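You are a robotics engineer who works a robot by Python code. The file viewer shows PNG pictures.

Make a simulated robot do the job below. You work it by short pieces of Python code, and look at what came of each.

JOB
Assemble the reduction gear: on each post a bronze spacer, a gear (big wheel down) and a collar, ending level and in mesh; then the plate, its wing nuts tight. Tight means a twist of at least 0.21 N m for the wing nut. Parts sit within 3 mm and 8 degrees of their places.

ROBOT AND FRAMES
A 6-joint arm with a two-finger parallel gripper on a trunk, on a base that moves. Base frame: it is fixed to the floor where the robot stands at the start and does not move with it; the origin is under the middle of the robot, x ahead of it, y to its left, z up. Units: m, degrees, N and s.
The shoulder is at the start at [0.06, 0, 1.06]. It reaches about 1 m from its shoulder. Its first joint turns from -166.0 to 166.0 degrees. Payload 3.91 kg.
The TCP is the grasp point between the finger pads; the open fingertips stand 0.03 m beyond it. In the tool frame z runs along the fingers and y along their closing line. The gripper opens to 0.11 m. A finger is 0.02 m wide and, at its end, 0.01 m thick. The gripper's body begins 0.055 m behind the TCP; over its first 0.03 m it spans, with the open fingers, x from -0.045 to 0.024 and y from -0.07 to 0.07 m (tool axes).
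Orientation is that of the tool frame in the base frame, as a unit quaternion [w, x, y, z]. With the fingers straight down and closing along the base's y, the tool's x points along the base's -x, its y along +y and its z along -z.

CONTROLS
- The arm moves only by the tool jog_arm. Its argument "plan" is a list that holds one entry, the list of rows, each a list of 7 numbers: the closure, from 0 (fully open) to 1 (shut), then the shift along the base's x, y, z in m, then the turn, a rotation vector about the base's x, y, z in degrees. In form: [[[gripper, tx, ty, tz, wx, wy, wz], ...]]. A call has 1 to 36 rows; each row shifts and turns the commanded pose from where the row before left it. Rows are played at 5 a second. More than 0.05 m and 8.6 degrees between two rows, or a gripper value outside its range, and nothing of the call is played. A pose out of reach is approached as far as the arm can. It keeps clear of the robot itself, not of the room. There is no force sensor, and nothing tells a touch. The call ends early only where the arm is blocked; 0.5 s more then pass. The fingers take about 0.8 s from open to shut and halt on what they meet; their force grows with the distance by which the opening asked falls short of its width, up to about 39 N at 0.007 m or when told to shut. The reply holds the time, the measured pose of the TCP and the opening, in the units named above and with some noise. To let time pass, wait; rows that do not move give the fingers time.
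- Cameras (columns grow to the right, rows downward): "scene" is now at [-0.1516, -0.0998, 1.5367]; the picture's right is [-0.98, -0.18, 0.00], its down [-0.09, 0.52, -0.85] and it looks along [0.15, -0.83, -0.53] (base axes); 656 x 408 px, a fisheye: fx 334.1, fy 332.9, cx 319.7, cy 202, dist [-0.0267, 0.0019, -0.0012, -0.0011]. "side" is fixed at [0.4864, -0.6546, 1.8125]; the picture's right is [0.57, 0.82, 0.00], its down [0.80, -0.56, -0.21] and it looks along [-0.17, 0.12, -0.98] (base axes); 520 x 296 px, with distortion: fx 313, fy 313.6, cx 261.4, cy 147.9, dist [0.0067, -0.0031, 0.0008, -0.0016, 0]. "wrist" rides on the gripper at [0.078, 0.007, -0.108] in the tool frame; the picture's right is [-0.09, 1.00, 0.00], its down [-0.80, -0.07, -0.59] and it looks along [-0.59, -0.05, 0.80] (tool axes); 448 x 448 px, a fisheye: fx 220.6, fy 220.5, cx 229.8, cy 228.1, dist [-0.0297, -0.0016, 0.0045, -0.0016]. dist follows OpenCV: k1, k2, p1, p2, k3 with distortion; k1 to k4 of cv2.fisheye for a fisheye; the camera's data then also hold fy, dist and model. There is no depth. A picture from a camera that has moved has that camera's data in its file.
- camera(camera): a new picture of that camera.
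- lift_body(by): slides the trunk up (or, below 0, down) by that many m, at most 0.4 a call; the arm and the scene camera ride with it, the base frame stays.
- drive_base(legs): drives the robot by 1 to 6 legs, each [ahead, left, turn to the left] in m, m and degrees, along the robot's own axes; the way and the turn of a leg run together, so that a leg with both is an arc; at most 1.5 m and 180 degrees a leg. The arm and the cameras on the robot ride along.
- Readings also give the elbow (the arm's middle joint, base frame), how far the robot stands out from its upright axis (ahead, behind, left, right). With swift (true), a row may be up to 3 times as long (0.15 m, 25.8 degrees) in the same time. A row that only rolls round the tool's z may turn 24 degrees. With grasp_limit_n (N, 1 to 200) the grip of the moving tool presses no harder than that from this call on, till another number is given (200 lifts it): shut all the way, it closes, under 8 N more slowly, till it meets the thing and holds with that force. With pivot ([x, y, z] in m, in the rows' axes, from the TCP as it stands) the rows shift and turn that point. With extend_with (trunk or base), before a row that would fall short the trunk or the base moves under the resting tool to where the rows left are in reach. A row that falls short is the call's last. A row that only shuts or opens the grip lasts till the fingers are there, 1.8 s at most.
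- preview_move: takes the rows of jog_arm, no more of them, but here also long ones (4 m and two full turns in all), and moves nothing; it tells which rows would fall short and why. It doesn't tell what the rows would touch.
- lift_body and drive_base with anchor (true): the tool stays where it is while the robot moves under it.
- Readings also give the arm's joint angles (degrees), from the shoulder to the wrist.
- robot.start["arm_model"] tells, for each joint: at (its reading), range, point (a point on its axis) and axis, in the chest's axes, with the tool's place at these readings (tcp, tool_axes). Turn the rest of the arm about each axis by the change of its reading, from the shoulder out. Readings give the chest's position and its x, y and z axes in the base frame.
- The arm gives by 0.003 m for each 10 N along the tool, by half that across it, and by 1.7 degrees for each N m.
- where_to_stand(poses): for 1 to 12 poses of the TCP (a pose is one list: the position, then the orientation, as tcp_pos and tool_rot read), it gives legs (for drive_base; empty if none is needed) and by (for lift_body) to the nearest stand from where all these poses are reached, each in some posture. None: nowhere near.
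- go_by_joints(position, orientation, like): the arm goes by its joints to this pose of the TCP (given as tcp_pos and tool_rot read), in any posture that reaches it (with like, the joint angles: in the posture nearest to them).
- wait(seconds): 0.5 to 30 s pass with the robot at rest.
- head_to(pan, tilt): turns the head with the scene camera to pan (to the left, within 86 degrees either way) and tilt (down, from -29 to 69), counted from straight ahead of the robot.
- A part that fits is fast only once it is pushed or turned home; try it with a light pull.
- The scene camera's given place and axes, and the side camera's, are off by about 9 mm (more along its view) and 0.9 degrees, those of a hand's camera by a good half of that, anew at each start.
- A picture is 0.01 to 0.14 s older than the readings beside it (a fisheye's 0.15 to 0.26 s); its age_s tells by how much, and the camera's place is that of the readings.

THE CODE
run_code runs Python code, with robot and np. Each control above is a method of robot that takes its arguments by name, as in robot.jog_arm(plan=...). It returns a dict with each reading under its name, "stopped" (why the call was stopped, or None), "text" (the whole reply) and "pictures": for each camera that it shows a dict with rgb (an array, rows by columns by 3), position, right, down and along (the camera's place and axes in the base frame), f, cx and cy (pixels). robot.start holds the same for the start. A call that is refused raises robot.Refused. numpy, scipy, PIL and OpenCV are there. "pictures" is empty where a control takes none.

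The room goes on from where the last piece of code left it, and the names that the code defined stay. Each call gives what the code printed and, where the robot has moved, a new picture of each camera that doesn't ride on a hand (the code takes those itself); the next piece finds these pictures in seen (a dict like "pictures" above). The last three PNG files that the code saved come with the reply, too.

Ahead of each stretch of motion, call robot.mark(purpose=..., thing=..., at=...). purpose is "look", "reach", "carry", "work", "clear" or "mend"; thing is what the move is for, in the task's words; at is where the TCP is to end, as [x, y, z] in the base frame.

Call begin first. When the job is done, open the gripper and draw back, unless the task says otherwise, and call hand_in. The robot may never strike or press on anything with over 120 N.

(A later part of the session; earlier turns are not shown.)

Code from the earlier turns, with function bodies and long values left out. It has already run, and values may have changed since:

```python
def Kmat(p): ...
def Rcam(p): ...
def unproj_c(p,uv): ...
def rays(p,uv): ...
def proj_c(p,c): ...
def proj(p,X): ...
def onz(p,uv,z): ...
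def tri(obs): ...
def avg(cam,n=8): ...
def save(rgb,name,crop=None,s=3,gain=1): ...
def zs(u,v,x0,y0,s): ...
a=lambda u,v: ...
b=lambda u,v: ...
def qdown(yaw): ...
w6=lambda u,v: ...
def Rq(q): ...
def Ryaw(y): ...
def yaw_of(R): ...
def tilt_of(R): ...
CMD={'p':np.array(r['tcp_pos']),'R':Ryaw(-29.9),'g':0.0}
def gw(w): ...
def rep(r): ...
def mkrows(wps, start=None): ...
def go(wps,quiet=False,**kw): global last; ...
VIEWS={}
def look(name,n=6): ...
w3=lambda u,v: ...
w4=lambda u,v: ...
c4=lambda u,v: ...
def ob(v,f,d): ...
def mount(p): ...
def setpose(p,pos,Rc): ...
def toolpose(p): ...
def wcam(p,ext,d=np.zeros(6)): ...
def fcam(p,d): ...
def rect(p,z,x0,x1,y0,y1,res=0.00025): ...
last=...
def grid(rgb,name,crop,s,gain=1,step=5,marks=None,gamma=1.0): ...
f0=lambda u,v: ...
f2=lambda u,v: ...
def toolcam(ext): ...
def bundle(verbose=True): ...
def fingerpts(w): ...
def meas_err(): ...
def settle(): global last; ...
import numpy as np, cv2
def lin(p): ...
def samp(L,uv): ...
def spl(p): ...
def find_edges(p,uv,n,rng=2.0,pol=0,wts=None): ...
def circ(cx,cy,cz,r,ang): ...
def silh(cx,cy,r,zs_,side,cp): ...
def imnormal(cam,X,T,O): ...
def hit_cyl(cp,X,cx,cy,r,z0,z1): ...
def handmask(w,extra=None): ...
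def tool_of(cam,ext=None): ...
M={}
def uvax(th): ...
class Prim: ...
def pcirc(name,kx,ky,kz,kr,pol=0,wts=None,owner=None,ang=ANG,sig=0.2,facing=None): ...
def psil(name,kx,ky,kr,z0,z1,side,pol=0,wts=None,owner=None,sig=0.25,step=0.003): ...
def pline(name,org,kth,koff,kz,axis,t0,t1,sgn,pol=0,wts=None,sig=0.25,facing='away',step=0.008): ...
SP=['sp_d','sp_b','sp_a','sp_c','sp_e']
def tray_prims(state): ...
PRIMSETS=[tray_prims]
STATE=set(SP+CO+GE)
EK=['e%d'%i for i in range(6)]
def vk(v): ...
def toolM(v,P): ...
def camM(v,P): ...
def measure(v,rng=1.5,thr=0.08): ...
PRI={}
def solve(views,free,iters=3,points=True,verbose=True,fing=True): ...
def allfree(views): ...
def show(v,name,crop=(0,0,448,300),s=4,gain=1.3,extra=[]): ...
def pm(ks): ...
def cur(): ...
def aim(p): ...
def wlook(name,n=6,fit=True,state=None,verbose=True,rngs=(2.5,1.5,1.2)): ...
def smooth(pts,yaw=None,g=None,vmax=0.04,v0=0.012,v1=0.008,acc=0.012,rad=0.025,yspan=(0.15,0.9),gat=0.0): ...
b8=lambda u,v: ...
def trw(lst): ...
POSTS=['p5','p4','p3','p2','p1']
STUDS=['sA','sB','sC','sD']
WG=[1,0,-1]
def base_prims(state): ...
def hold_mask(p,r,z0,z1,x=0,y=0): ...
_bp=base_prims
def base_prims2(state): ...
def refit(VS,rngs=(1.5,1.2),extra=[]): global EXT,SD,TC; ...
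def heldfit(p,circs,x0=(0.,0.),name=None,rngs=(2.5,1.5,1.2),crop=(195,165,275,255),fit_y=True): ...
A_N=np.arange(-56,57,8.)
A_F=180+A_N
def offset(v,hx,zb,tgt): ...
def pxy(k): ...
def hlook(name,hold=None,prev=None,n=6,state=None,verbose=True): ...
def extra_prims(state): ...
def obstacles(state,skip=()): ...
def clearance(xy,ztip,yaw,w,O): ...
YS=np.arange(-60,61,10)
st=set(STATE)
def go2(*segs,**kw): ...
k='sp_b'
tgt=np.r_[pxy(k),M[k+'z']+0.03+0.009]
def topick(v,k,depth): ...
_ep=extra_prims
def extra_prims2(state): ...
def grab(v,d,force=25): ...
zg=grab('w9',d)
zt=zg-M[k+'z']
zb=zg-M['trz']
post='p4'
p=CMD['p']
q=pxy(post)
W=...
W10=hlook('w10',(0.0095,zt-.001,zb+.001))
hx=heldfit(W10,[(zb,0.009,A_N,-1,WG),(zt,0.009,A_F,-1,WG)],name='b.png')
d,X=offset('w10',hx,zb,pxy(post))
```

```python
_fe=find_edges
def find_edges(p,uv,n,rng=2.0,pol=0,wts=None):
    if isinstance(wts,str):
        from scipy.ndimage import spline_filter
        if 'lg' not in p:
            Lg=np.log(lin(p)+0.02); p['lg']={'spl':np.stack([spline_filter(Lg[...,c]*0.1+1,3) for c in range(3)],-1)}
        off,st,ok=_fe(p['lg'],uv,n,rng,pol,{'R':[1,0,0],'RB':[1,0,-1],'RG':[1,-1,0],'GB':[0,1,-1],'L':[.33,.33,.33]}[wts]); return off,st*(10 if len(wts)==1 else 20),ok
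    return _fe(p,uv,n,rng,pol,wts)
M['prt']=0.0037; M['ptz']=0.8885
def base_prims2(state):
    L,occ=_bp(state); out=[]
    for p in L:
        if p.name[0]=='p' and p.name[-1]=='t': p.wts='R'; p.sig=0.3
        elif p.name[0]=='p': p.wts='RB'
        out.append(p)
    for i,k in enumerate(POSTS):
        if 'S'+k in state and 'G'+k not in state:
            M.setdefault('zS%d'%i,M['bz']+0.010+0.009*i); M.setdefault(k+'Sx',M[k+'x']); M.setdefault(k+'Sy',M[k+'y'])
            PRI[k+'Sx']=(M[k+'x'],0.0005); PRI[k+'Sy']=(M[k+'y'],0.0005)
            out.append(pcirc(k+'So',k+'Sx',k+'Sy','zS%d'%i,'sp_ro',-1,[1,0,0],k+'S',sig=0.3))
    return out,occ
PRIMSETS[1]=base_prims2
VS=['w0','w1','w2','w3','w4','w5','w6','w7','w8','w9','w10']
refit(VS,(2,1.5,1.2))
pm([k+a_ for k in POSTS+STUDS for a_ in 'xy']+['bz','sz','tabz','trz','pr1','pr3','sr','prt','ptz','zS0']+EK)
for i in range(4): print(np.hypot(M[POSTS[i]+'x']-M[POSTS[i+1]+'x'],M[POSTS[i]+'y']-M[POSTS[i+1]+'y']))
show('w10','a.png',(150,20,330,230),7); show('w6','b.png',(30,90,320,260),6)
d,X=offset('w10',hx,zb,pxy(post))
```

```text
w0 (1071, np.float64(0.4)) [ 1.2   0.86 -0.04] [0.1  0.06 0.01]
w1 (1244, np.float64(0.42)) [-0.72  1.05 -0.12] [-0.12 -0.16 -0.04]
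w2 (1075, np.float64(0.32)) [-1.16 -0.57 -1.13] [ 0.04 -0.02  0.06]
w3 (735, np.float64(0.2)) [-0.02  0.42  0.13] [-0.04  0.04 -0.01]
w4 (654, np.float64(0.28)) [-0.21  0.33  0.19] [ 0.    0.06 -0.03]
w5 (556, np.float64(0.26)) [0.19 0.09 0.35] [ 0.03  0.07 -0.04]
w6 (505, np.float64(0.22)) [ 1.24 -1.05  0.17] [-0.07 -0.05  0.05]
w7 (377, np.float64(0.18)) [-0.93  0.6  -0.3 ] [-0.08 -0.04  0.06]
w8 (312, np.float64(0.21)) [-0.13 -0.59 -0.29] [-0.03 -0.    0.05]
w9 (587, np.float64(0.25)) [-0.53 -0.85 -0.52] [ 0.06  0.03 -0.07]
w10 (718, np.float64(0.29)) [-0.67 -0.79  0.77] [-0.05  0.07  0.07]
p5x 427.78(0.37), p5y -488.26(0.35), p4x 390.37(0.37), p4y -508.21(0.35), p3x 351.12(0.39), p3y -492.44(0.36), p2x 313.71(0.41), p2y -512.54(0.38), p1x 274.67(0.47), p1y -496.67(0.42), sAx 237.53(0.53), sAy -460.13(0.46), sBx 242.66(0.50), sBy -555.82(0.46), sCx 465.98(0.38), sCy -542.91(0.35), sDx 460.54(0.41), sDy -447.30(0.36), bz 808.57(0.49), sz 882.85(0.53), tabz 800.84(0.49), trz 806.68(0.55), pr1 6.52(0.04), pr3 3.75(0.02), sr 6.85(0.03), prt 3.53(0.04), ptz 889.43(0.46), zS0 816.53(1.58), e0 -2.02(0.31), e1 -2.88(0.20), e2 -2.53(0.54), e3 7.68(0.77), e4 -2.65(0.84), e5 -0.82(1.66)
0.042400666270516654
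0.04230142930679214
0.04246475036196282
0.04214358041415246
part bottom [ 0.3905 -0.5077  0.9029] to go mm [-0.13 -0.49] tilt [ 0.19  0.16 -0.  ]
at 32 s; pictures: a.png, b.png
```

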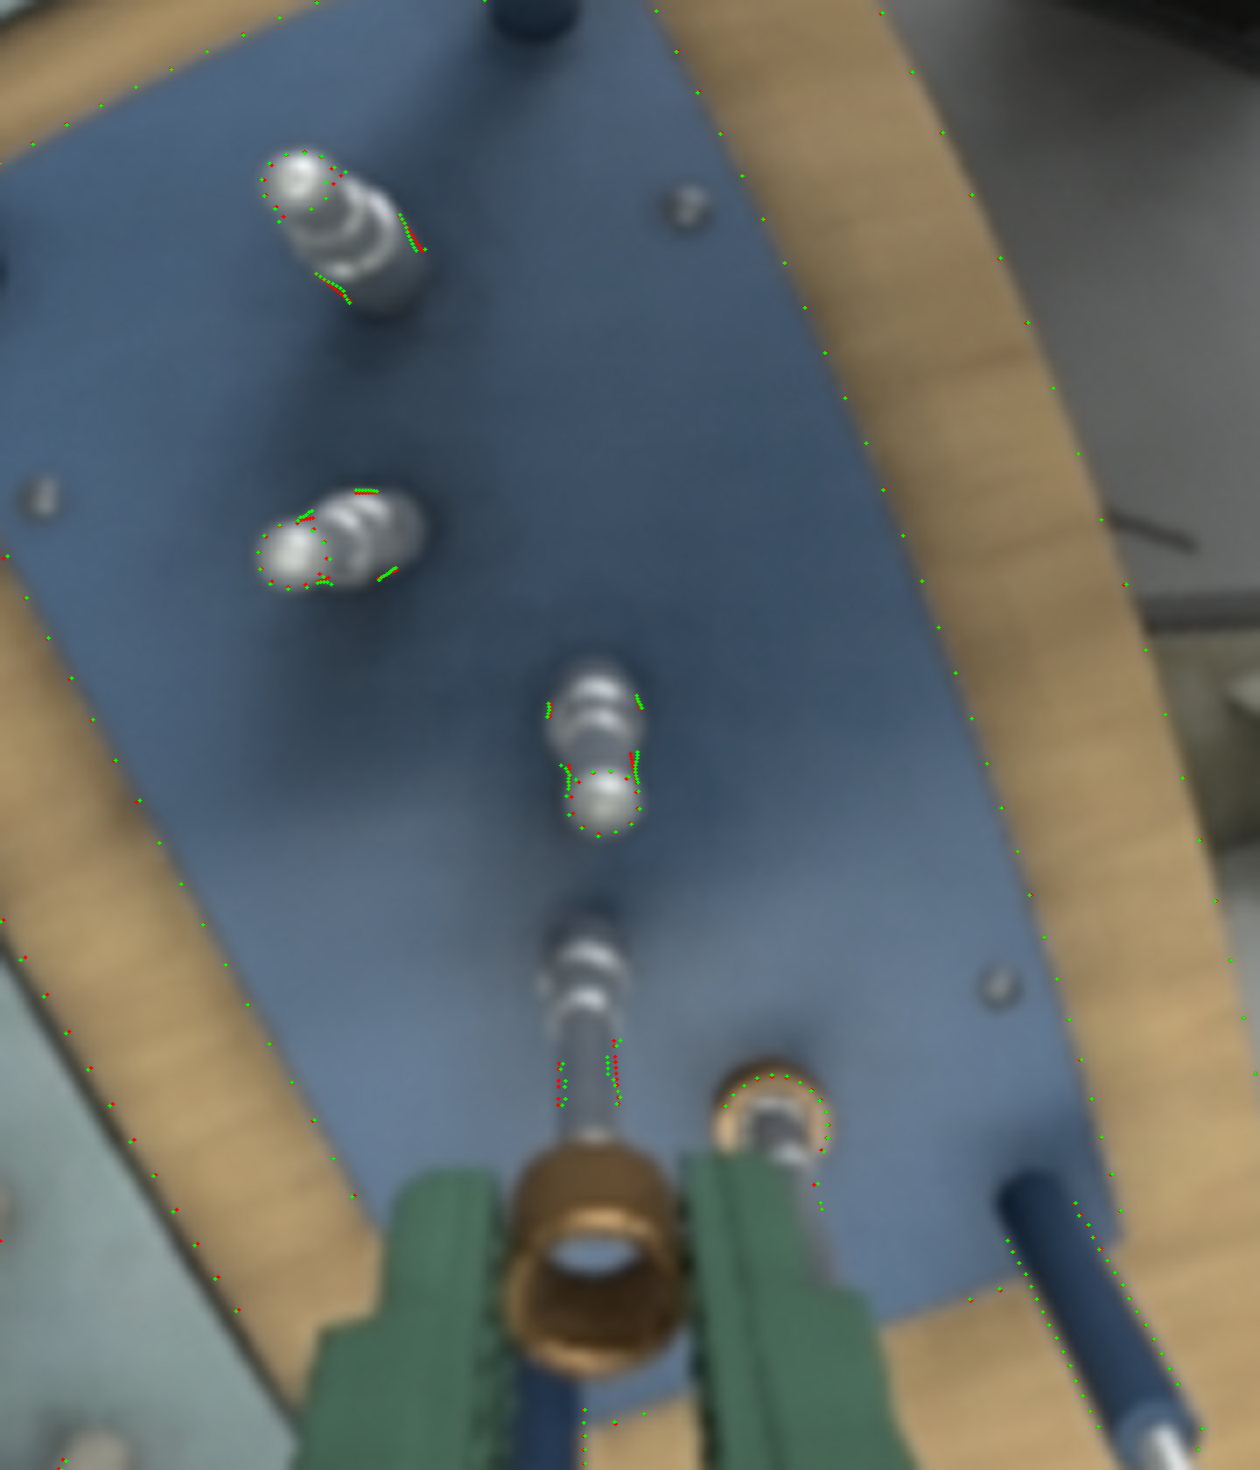

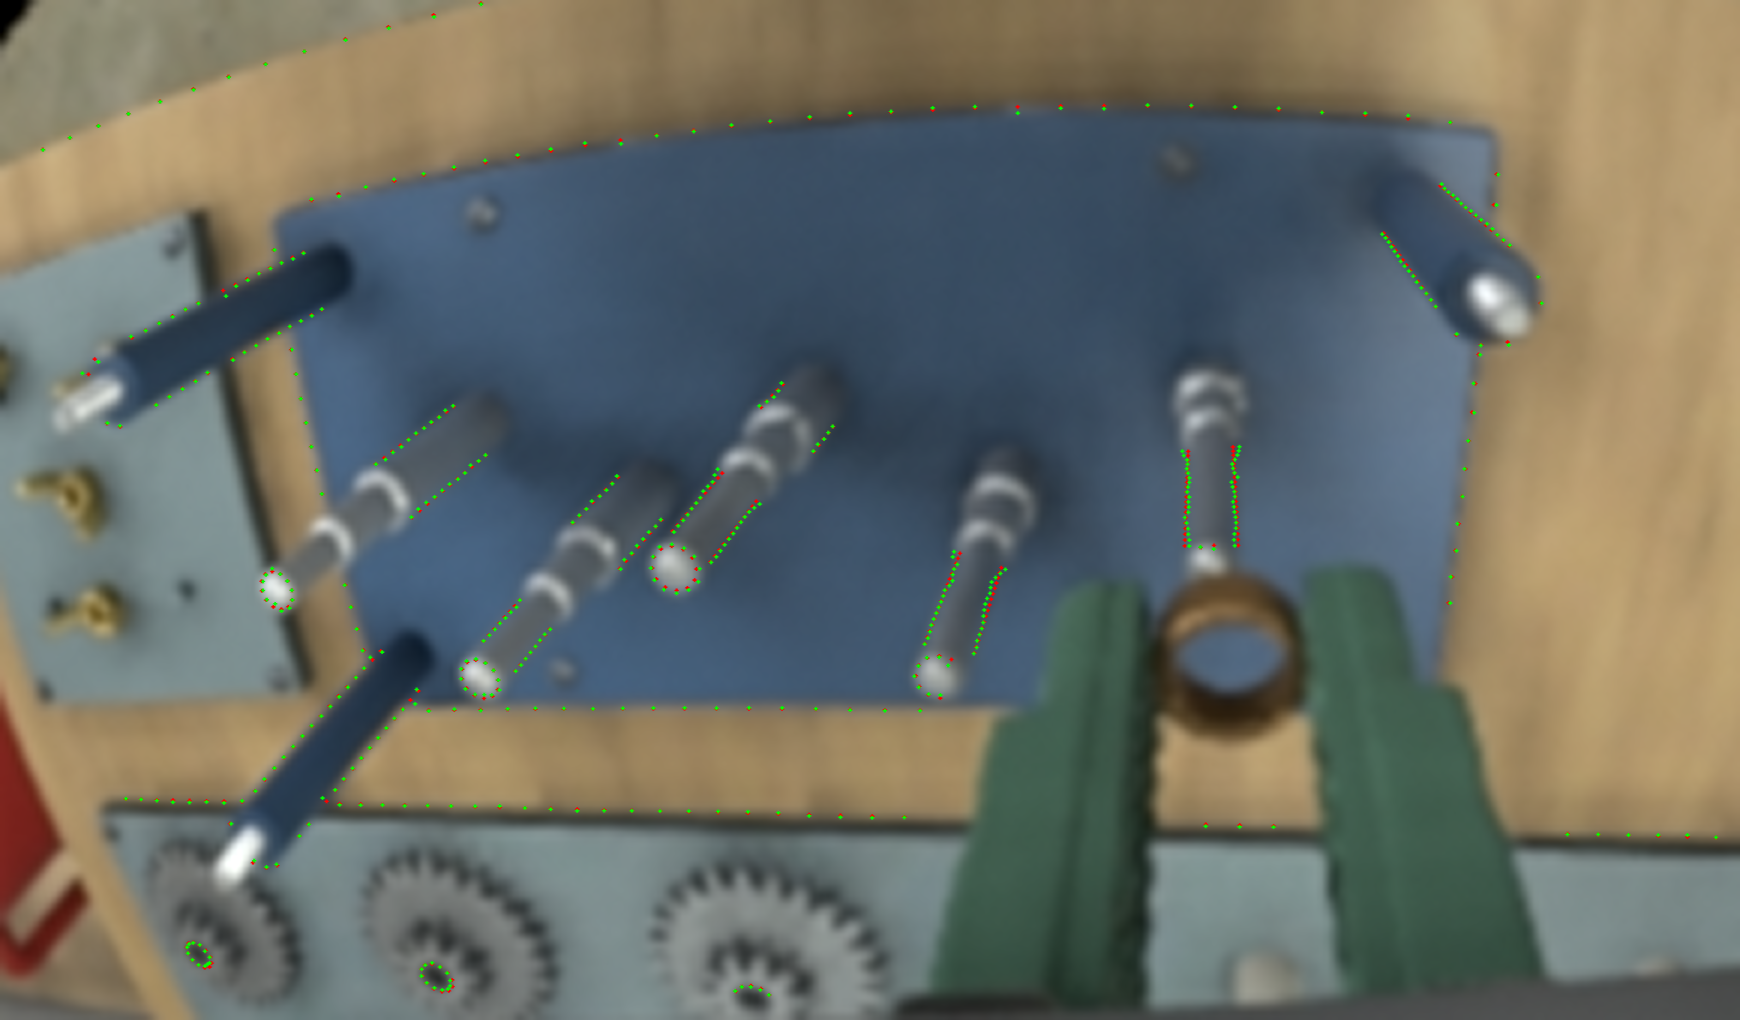

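```python
NV=[10]
def nv(): NV[0]+=1; return 'w%d'%NV[0]
def down(d,X,zgoal,vmax=0.016):
    p=CMD['p']+[d[0],d[1],0]; dz=zgoal-X[2]
    return go(smooth([p+[0,0,max(dz*0.15,-0.006)],p+[0,0,dz]],vmax=vmax,v0=0.004,v1=0.004,acc=0.005))
down(d,X,M['bz']+0.019+0.006); rep(settle())
v=nv(); hlook(v,(0.0095,zt-.001,zb+.001)); show(v,'a.png',(100,30,380,270),5)
d,X=offset(v,hx,zb,pxy(post))
```

```text
t 33.8 tcp [ 0.3892 -0.51    0.8708] err(mm) [-1.2  0.3 -1.5] yaw -15.29 rot err [ 0.24  0.08 -0.29] w 0.0172 J [28.4, 39.9, 0.0, 114.0, -0.2, 26.3, -42.9] stopped None
t 34.3 tcp [ 0.3892 -0.51    0.871 ] err(mm) [-1.2  0.3 -1.3] yaw -15.40 rot err [ 0.13  0.1  -0.4 ] w 0.0172 J [28.4, 39.9, 0.0, 114.0, -0.2, 26.3, -42.9] stopped None
w11 (422, np.float64(0.37)) [1.26 1.12 0.42] [0.05 0.12 0.14]
part bottom [ 0.3909 -0.5088  0.8328] to go mm [-0.51  0.61] tilt [ 0.18  0.22 -0.  ]
at 34 s; pictures: scene, side, a.png
```

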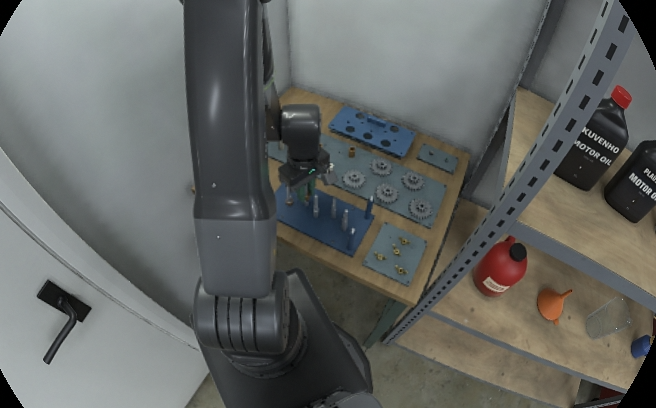

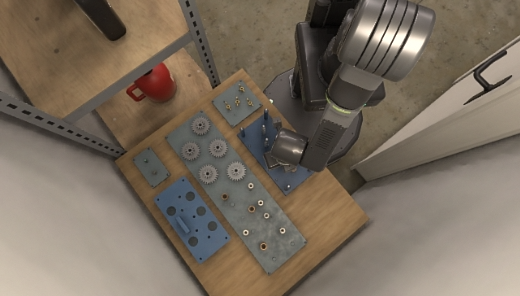

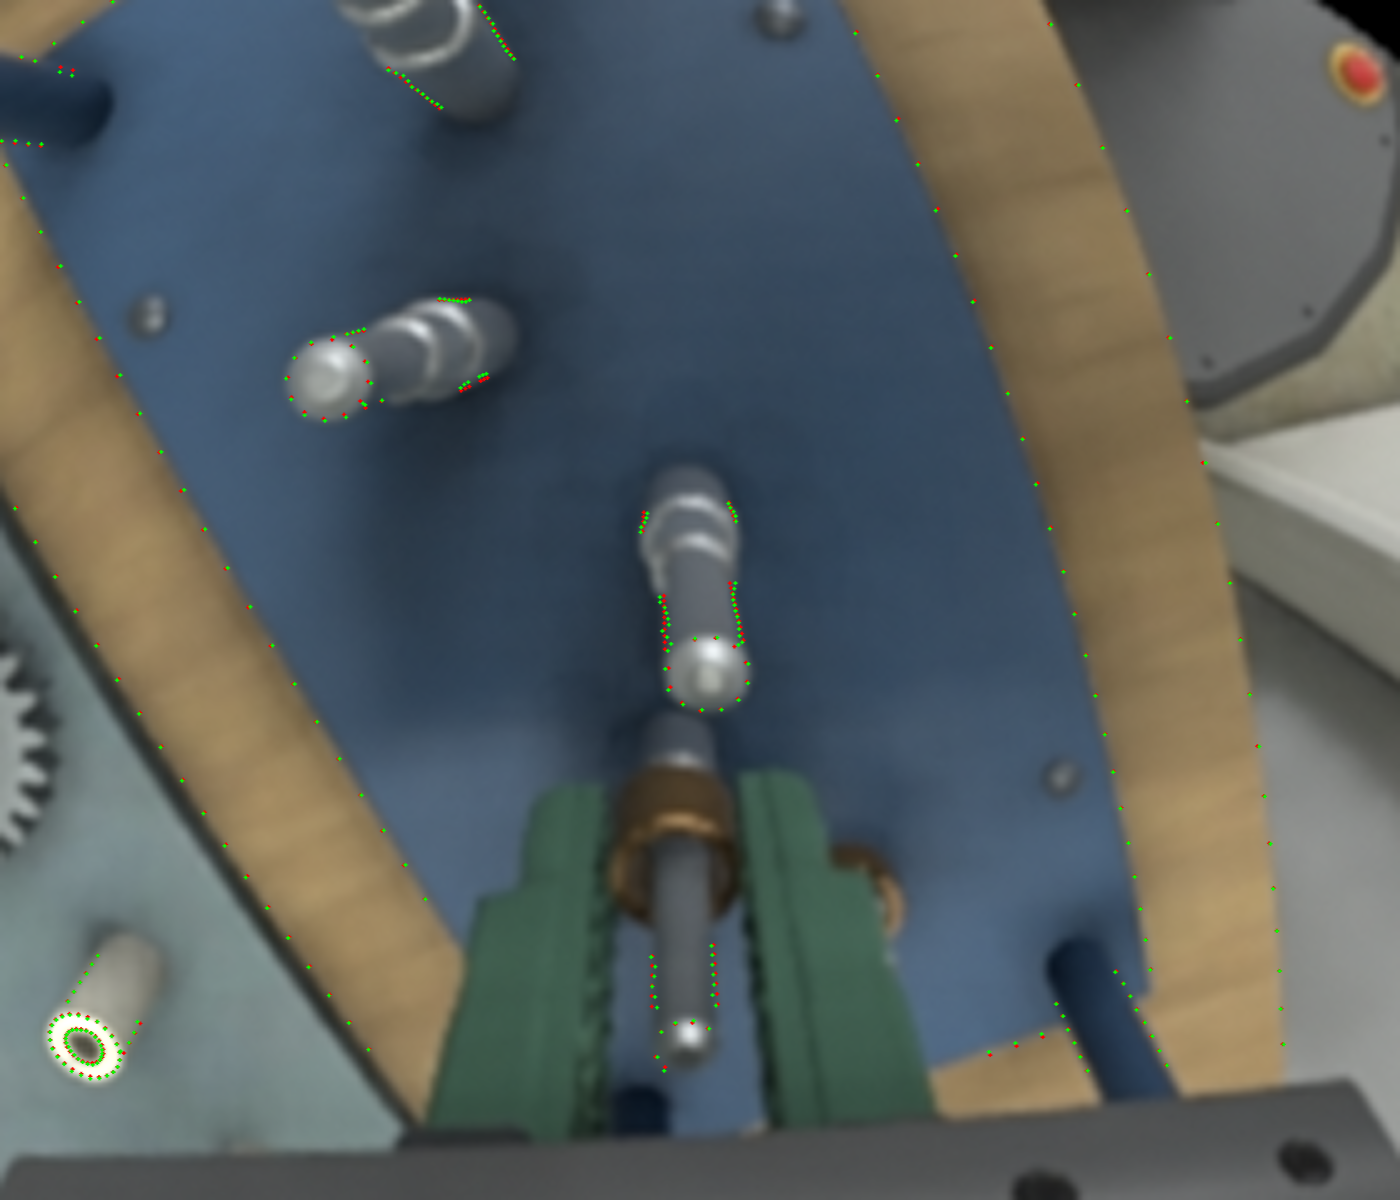

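```python
def seat(d,X,zgoal,tol=0.003,vmax=0.009):
    r=down(d,X,zgoal,vmax); e=meas_err()[2]
    assert r['stopped'] is None and e<tol, e
def release(thing,w=0.028):
    p=CMD['p']; robot.mark(purpose='clear',thing=thing,at=[p[0],p[1],0.95]); return go([(None,None,gw(w))])
def topart(k,thing,yaw,depth,g=None,ztrav=0.962,zmid=None):
    tgt=np.r_[pxy(k),M[k+'z']+0.03+0.009]; p=CMD['p']
    robot.mark(purpose='reach',thing=thing,at=[*pxy(k),M[k+'z']+0.03-depth])
    f=np.clip((-0.60-p[1])/(tgt[1]-p[1]),0.3,0.8); mid=p+(tgt-p)*f
    W=smooth([[p[0],p[1],ztrav],[mid[0],mid[1],ztrav],[tgt[0],tgt[1],zmid or max(0.915,tgt[2]+0.035)],tgt],yaw=yaw,g=g,gat=ztrav-p[2],v0=0.01,yspan=(0.35,0.85),rad=0.02)
    go(W); settle(); v=nv(); hlook(v); return v,topick(v,k,depth)
def grab(v,d,force=25):
    p=CMD['p']; zv=toolM(v,M)[0][2]
    W=smooth([p+[d[0],d[1],d[2]*0.3],p+d],vmax=0.012,v0=0.006,v1=0.004,acc=0.005)
    r=go(W+[(None,None,None),(None,None,1.0)],grasp_limit_n=force)
    return zv+d[2]
def carry(post,thing,yaw,zb,zrest,zhov=0.903,zlift=0.87):
    q=pxy(post); p=CMD['p']; robot.mark(purpose='carry',thing=thing,at=[*q,zrest+zb])
    f=np.clip((-0.60-p[1])/(q[1]-p[1]),0.3,0.8); mid=p[:2]+(q-p[:2])*f
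    W=smooth([[p[0],p[1],zlift+zb],[mid[0],mid[1],0.925+zb],[q[0],q[1],0.925+zb],[q[0],q[1],zhov+zb]],yaw=yaw,v0=0.008,yspan=(0.2,0.95))
    go(W); settle()
seat(d,X,M['bz']+0.0003); release('bronze spacer 19 mm'); STATE.add('Sp4')
k='sp_a'; v,d=topart(k,'bronze spacer 28 mm',-10,0.014); show(v,'a.png',(0,0,448,300),3)
```

```text
t 35.4 tcp [ 0.3906 -0.5092  0.8481] err(mm) [ 0.7  0.5 -0.2] yaw -15.17 rot err [ 0.26  0.2  -0.17] w 0.0172 J [28.6, 43.6, 0.0, 114.1, -0.1, 22.5, -43.2] stopped None
t 36.2 tcp [ 0.3901 -0.5087  0.8478] err(mm) [ 0.2  1.  -0.5] yaw -15.29 rot err [ 0.26  0.2  -0.29] w 0.0284 J [28.6, 43.7, 0.0, 114.0, 0.0, 22.5, -43.2] stopped None
t 39.0 tcp [ 0.3749 -0.7136  0.8741] err(mm) [-0.7  1.   0.1] yaw -10.21 rot err [ 0.01  0.11 -0.21] w 0.0284 J [41.3, 52.7, 0.0, 79.7, -0.3, 47.6, -60.8] stopped None
w12 (310, np.float64(0.32)) [-0.67  0.33  0.69] [-0.12  0.   -0.01]
tip [ 0.3744 -0.7132  0.8449] to go mm [  1.21  -1.42 -23.92]
at 40 s; pictures: scene, side, a.png
```

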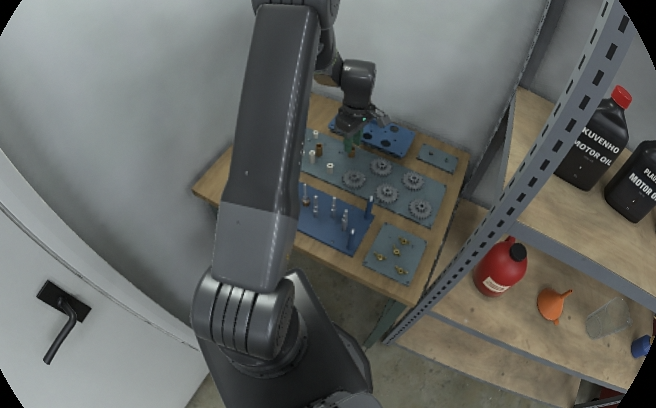

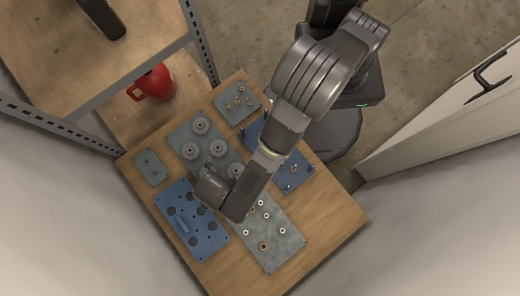

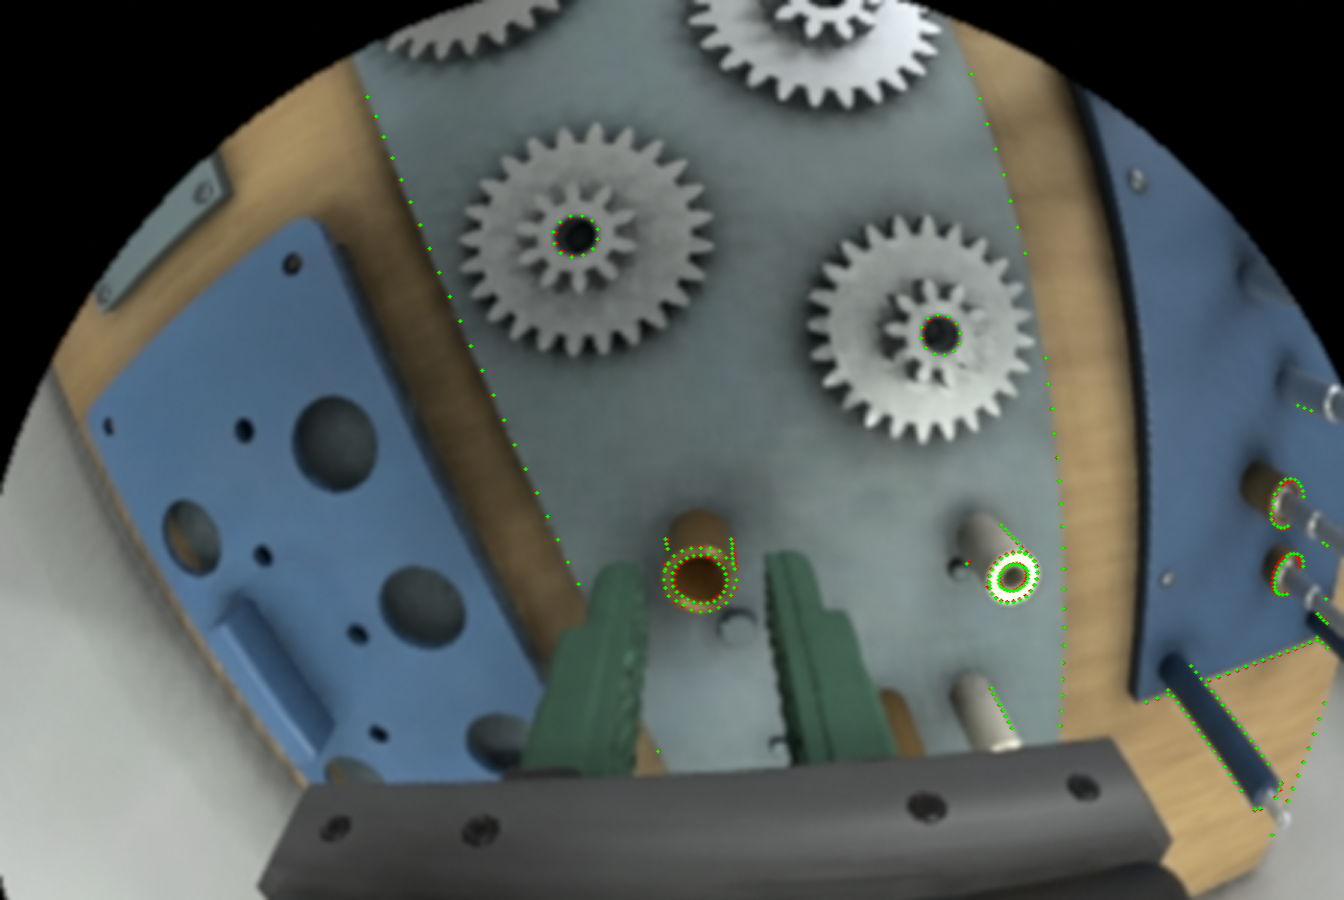

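```python
def pick_carry(v,d,k,post,thing,yaw,wlo,whi,r_,zrest,force=25):
    global zt,zb,hx
    zg=grab(v,d,force); STATE.discard(k); zt=zg-M[k+'z']; zb=zg-M['trz']; print('zt,zb',zt,zb,last['width'])
    assert wlo<last['width']<whi
    carry(post,thing,yaw,zb,zrest)
    v=nv(); hlook(v,(r_+.0005,zt-.001,zb+.001)); return v
post='p3'; v=pick_carry(v,d,k,post,'bronze spacer 28 mm',-10,0.015,0.0195,0.009,M['bz'])
hx=heldfit(VIEWS[v],[(zb,0.009,A_N,-1,WG),(zt,0.009,A_F,-1,WG)],name='b.png')
d,X=offset(v,hx,zb,pxy(post)); show(v,'a.png',(100,30,380,270),5)
```

```text
t 42.0 tcp [ 0.3775 -0.7154  0.8502] err(mm) [0.7 0.7 0.2] yaw -10.21 rot err [-0.11  0.01 -0.21] w 0.0174 J [41.2, 55.4, 0.0, 79.4, -0.1, 45.0, -60.8] stopped None
zt,zb 0.015999878104470566 0.04428143907090887 0.0174
t 45.4 tcp [ 0.3511 -0.494   0.9461] err(mm) [-0.  -1.6 -1.2] yaw -10.21 rot err [-0.11  0.01 -0.21] w 0.0174 J [33.1, 26.1, 0.0, 116.5, -0.1, 37.2, -52.7] stopped None
w13 (468, np.float64(0.3)) [-0.65  0.22  0.16] [-0.09 -0.03 -0.01]
held xy mm [0.56 0.05] dr [0.26 0.26] n [15, 14]
part bottom [ 0.3499 -0.494   0.902 ] to go mm [1.19 1.56] tilt [-0.2  -0.02 -0.  ]
at 46 s; pictures: scene, side, b.png, a.png
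```

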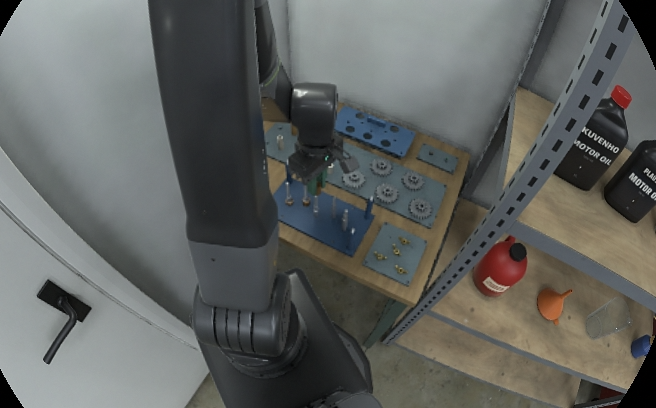

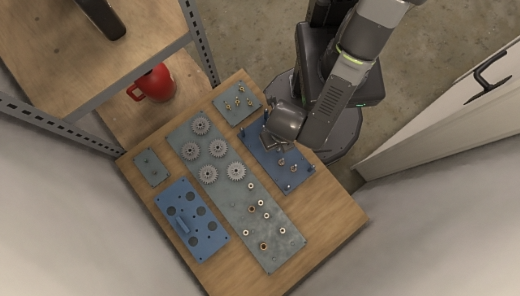

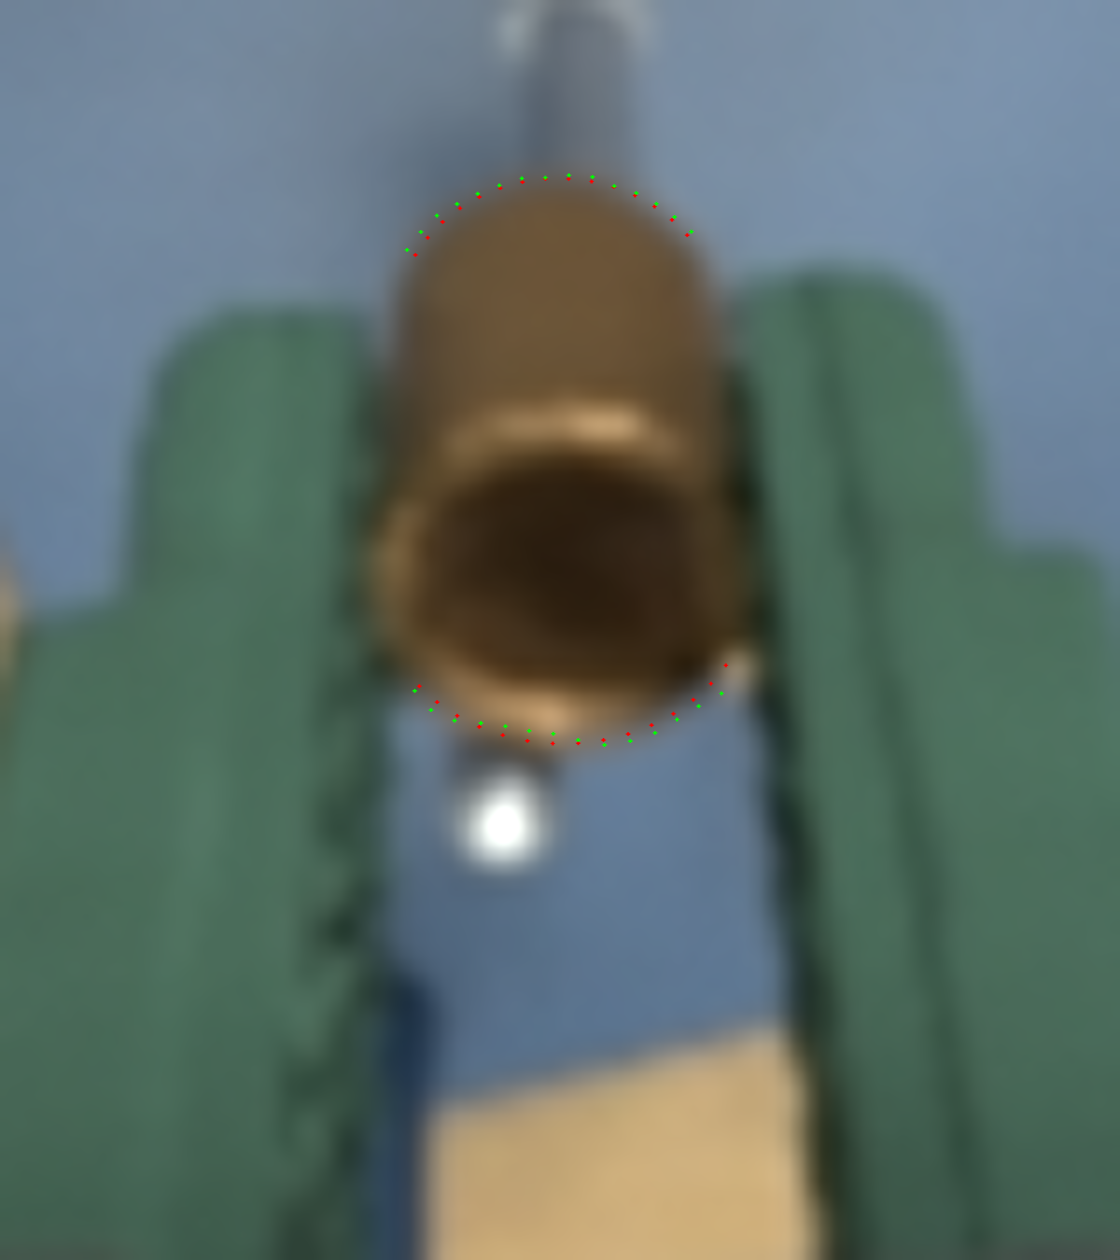

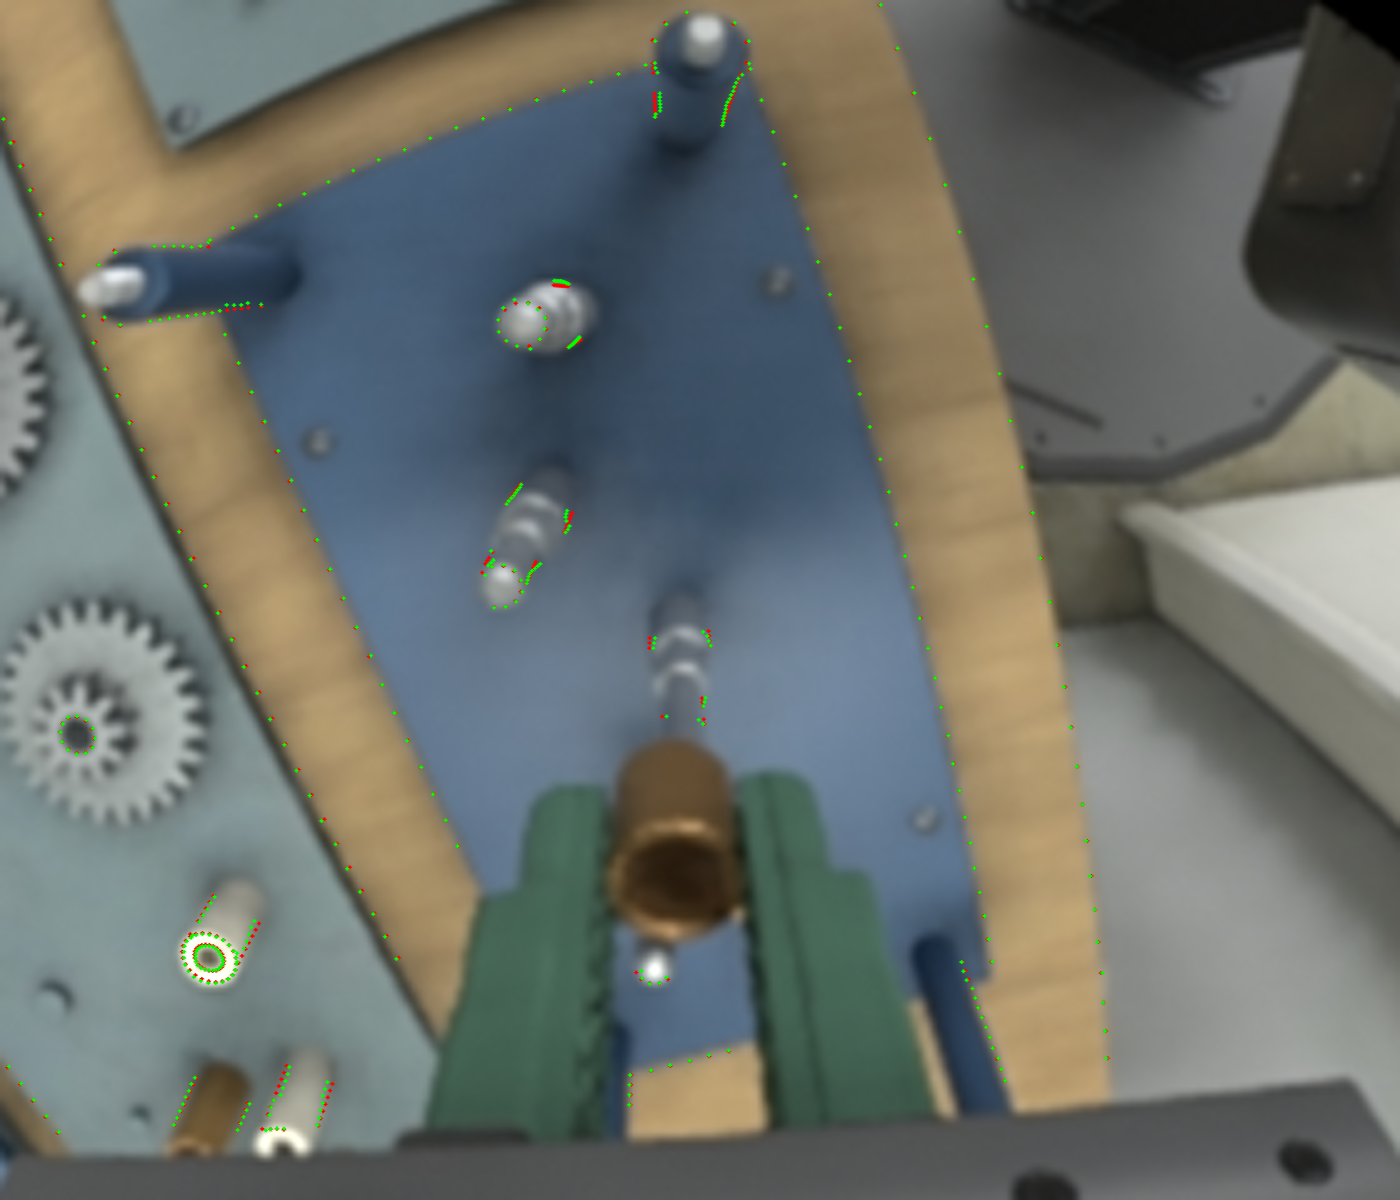

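```python
def two_stage(d,X,post,zmid,r_,lim=0.002):
    down(d,X,zmid); settle()
    v=nv(); hlook(v,(r_+.0005,zt-.001,zb+.001)); d,X=offset(v,hx,zb,pxy(post))
    assert np.linalg.norm(d)<lim and abs(X[2]-zmid)<0.003
    return v,d,X
v,d,X=two_stage(d,X,post,M['bz']+0.028+0.006,0.009); show(v,'b.png',(100,30,380,270),4)
seat(d,X,M['bz']+0.0003); release('bronze spacer 28 mm'); STATE.add('Sp3')
k='sp_c'; v,d=topart(k,'bronze spacer 37 mm',-70,0.016); show(v,'a.png',(0,0,448,300),3)
```

```text
t 47.5 tcp [ 0.3527 -0.4919  0.8862] err(mm) [ 0.4 -1.  -1.7] yaw -10.21 rot err [-0.11  0.01 -0.21] w 0.0174 J [32.7, 35.7, 0.0, 118.8, -0.2, 25.4, -52.2] stopped None
w14 (377, np.float64(0.32)) [-1.09  0.71  0.73] [-0.04  0.06  0.01]
part bottom [ 0.351  -0.4912  0.843 ] to go mm [ 0.11 -1.27] tilt [-0.16  0.07  0.  ]
t 49.5 tcp [ 0.354  -0.4922  0.8529] err(mm) [ 1.6 -0.1 -0.9] yaw -10.21 rot err [-0.23  0.02 -0.21] w 0.0174 J [32.5, 41.8, 0.0, 118.9, -0.5, 19.1, -51.8] stopped None
t 50.5 tcp [ 0.3529 -0.4914  0.8511] err(mm) [ 0.5  0.7 -2.7] yaw -10.21 rot err [-0.1   0.12 -0.21] w 0.0285 J [32.5, 41.9, 0.0, 118.9, -0.5, 19.1, -51.8] stopped None
t 54.4 tcp [ 0.4535 -0.6687  0.8822] err(mm) [-0.8 -0.1 -0.5] yaw -70.05 rot err [ 0.19 -0.13 -0.05] w 0.0285 J [31.8, 50.3, 0.0, 83.4, 0.2, 46.2, 8.2] stopped None
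w15 (464, np.float64(0.29)) [ 0.23  0.08 -0.18] [-0.05  0.01 -0.01]
tip [ 0.4538 -0.6685  0.8521] to go mm [  0.46  -0.08 -24.39]
at 55 s; pictures: scene, side, b.png, a.png
```

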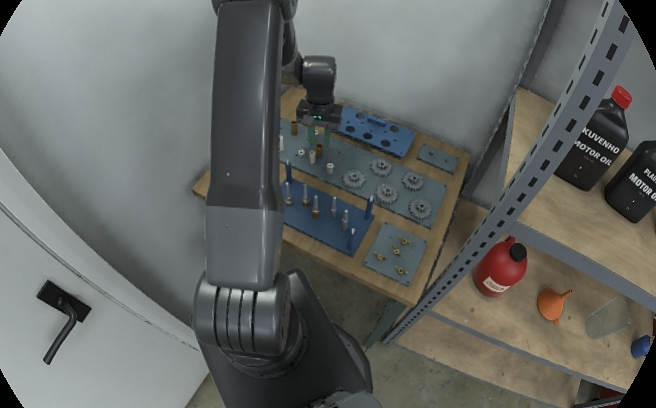

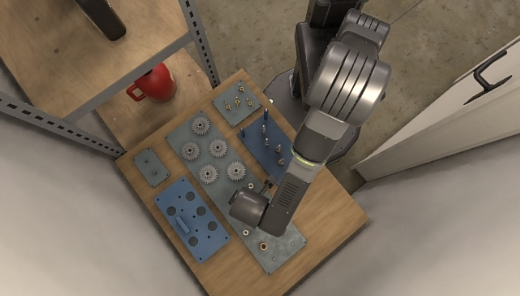

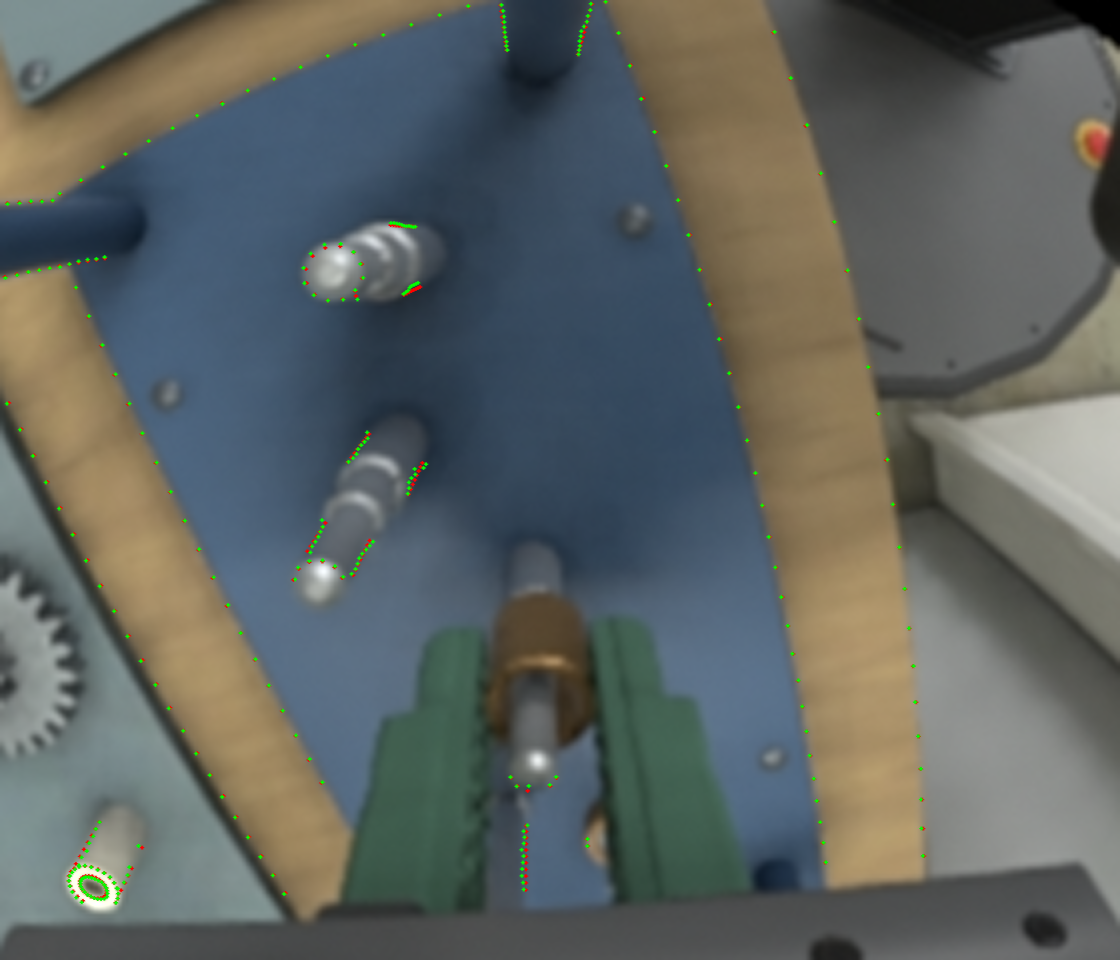

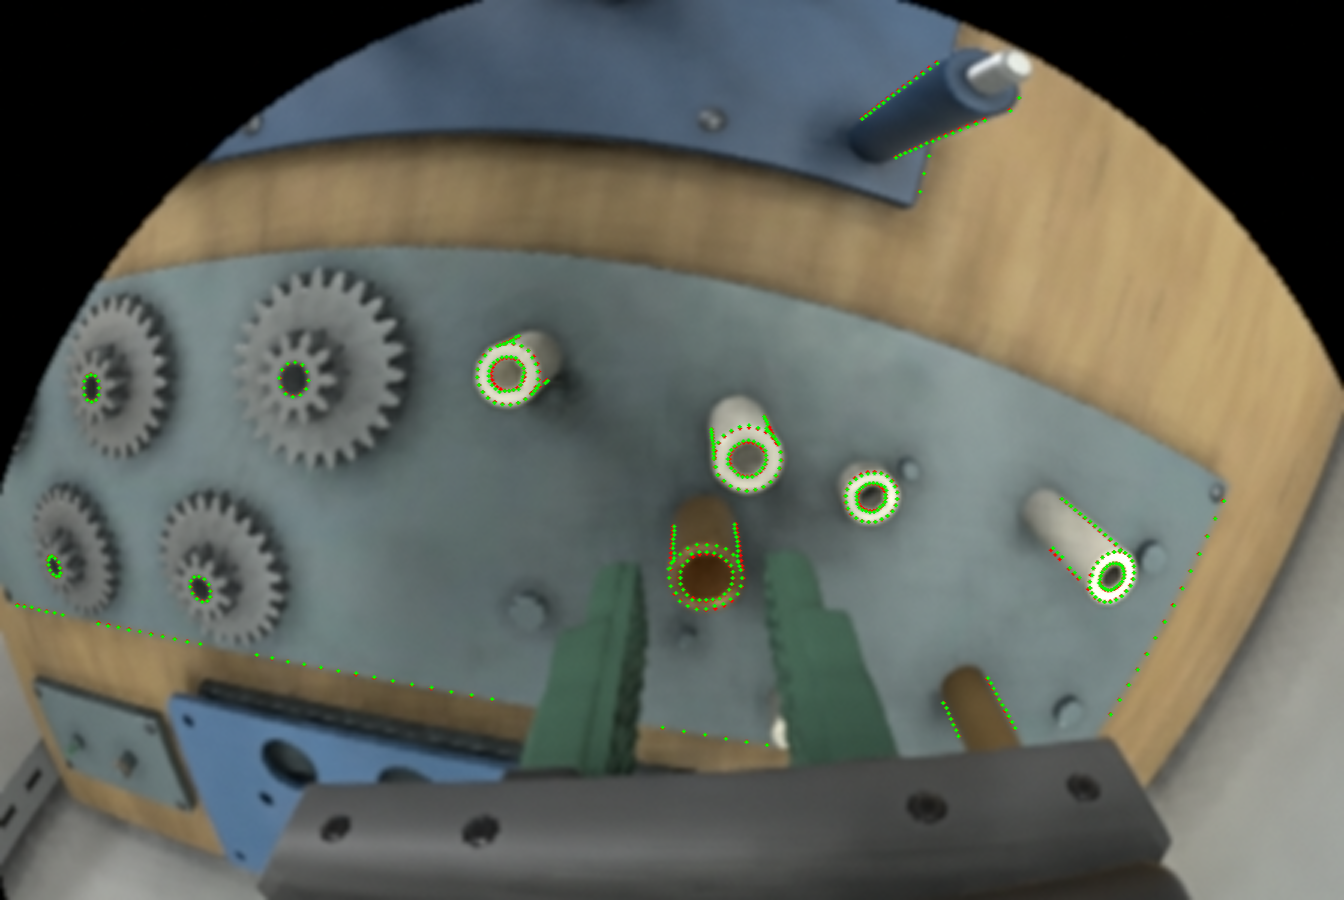

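```python
post='p2'; v=pick_carry(v,d,k,post,'bronze spacer 37 mm',-10,0.015,0.0195,0.009,M['bz'])
hx=heldfit(VIEWS[v],[(zb,0.009,A_N,-1,WG),(zt,0.009,A_F,-1,WG)],name='b.png')
d,X=offset(v,hx,zb,pxy(post)); show(v,'a.png',(100,30,380,270),4)
```

```text
t 57.0 tcp [ 0.4553 -0.6681  0.8592] err(mm) [0.6 0.6 0.9] yaw -69.95 rot err [ 0.51 -0.08  0.04] w 0.0176 J [31.7, 52.8, 0.0, 83.5, 0.3, 44.0, 8.2] stopped None
zt,zb 0.013999844766148795 0.05104083175200713 0.0176
t 60.4 tcp [ 0.3125 -0.5105  0.9522] err(mm) [-1.2  2.  -1.8] yaw -10.10 rot err [ 0.23 -0.02 -0.1 ] w 0.0176 J [40.4, 26.2, 0.0, 114.6, 0.0, 39.3, -60.1] stopped None
w16 (377, np.float64(0.32)) [-0.07 -0.13 -0.21] [-0.13  0.01 -0.13]
held xy mm [-0.52  0.04] dr [0.13 0.14] n [15, 13]
part bottom [ 0.3133 -0.5119  0.9014] to go mm [ 0.45 -0.65] tilt [ 0.1  -0.01 -0.  ]
at 61 s; pictures: scene, side, b.png, a.png
```

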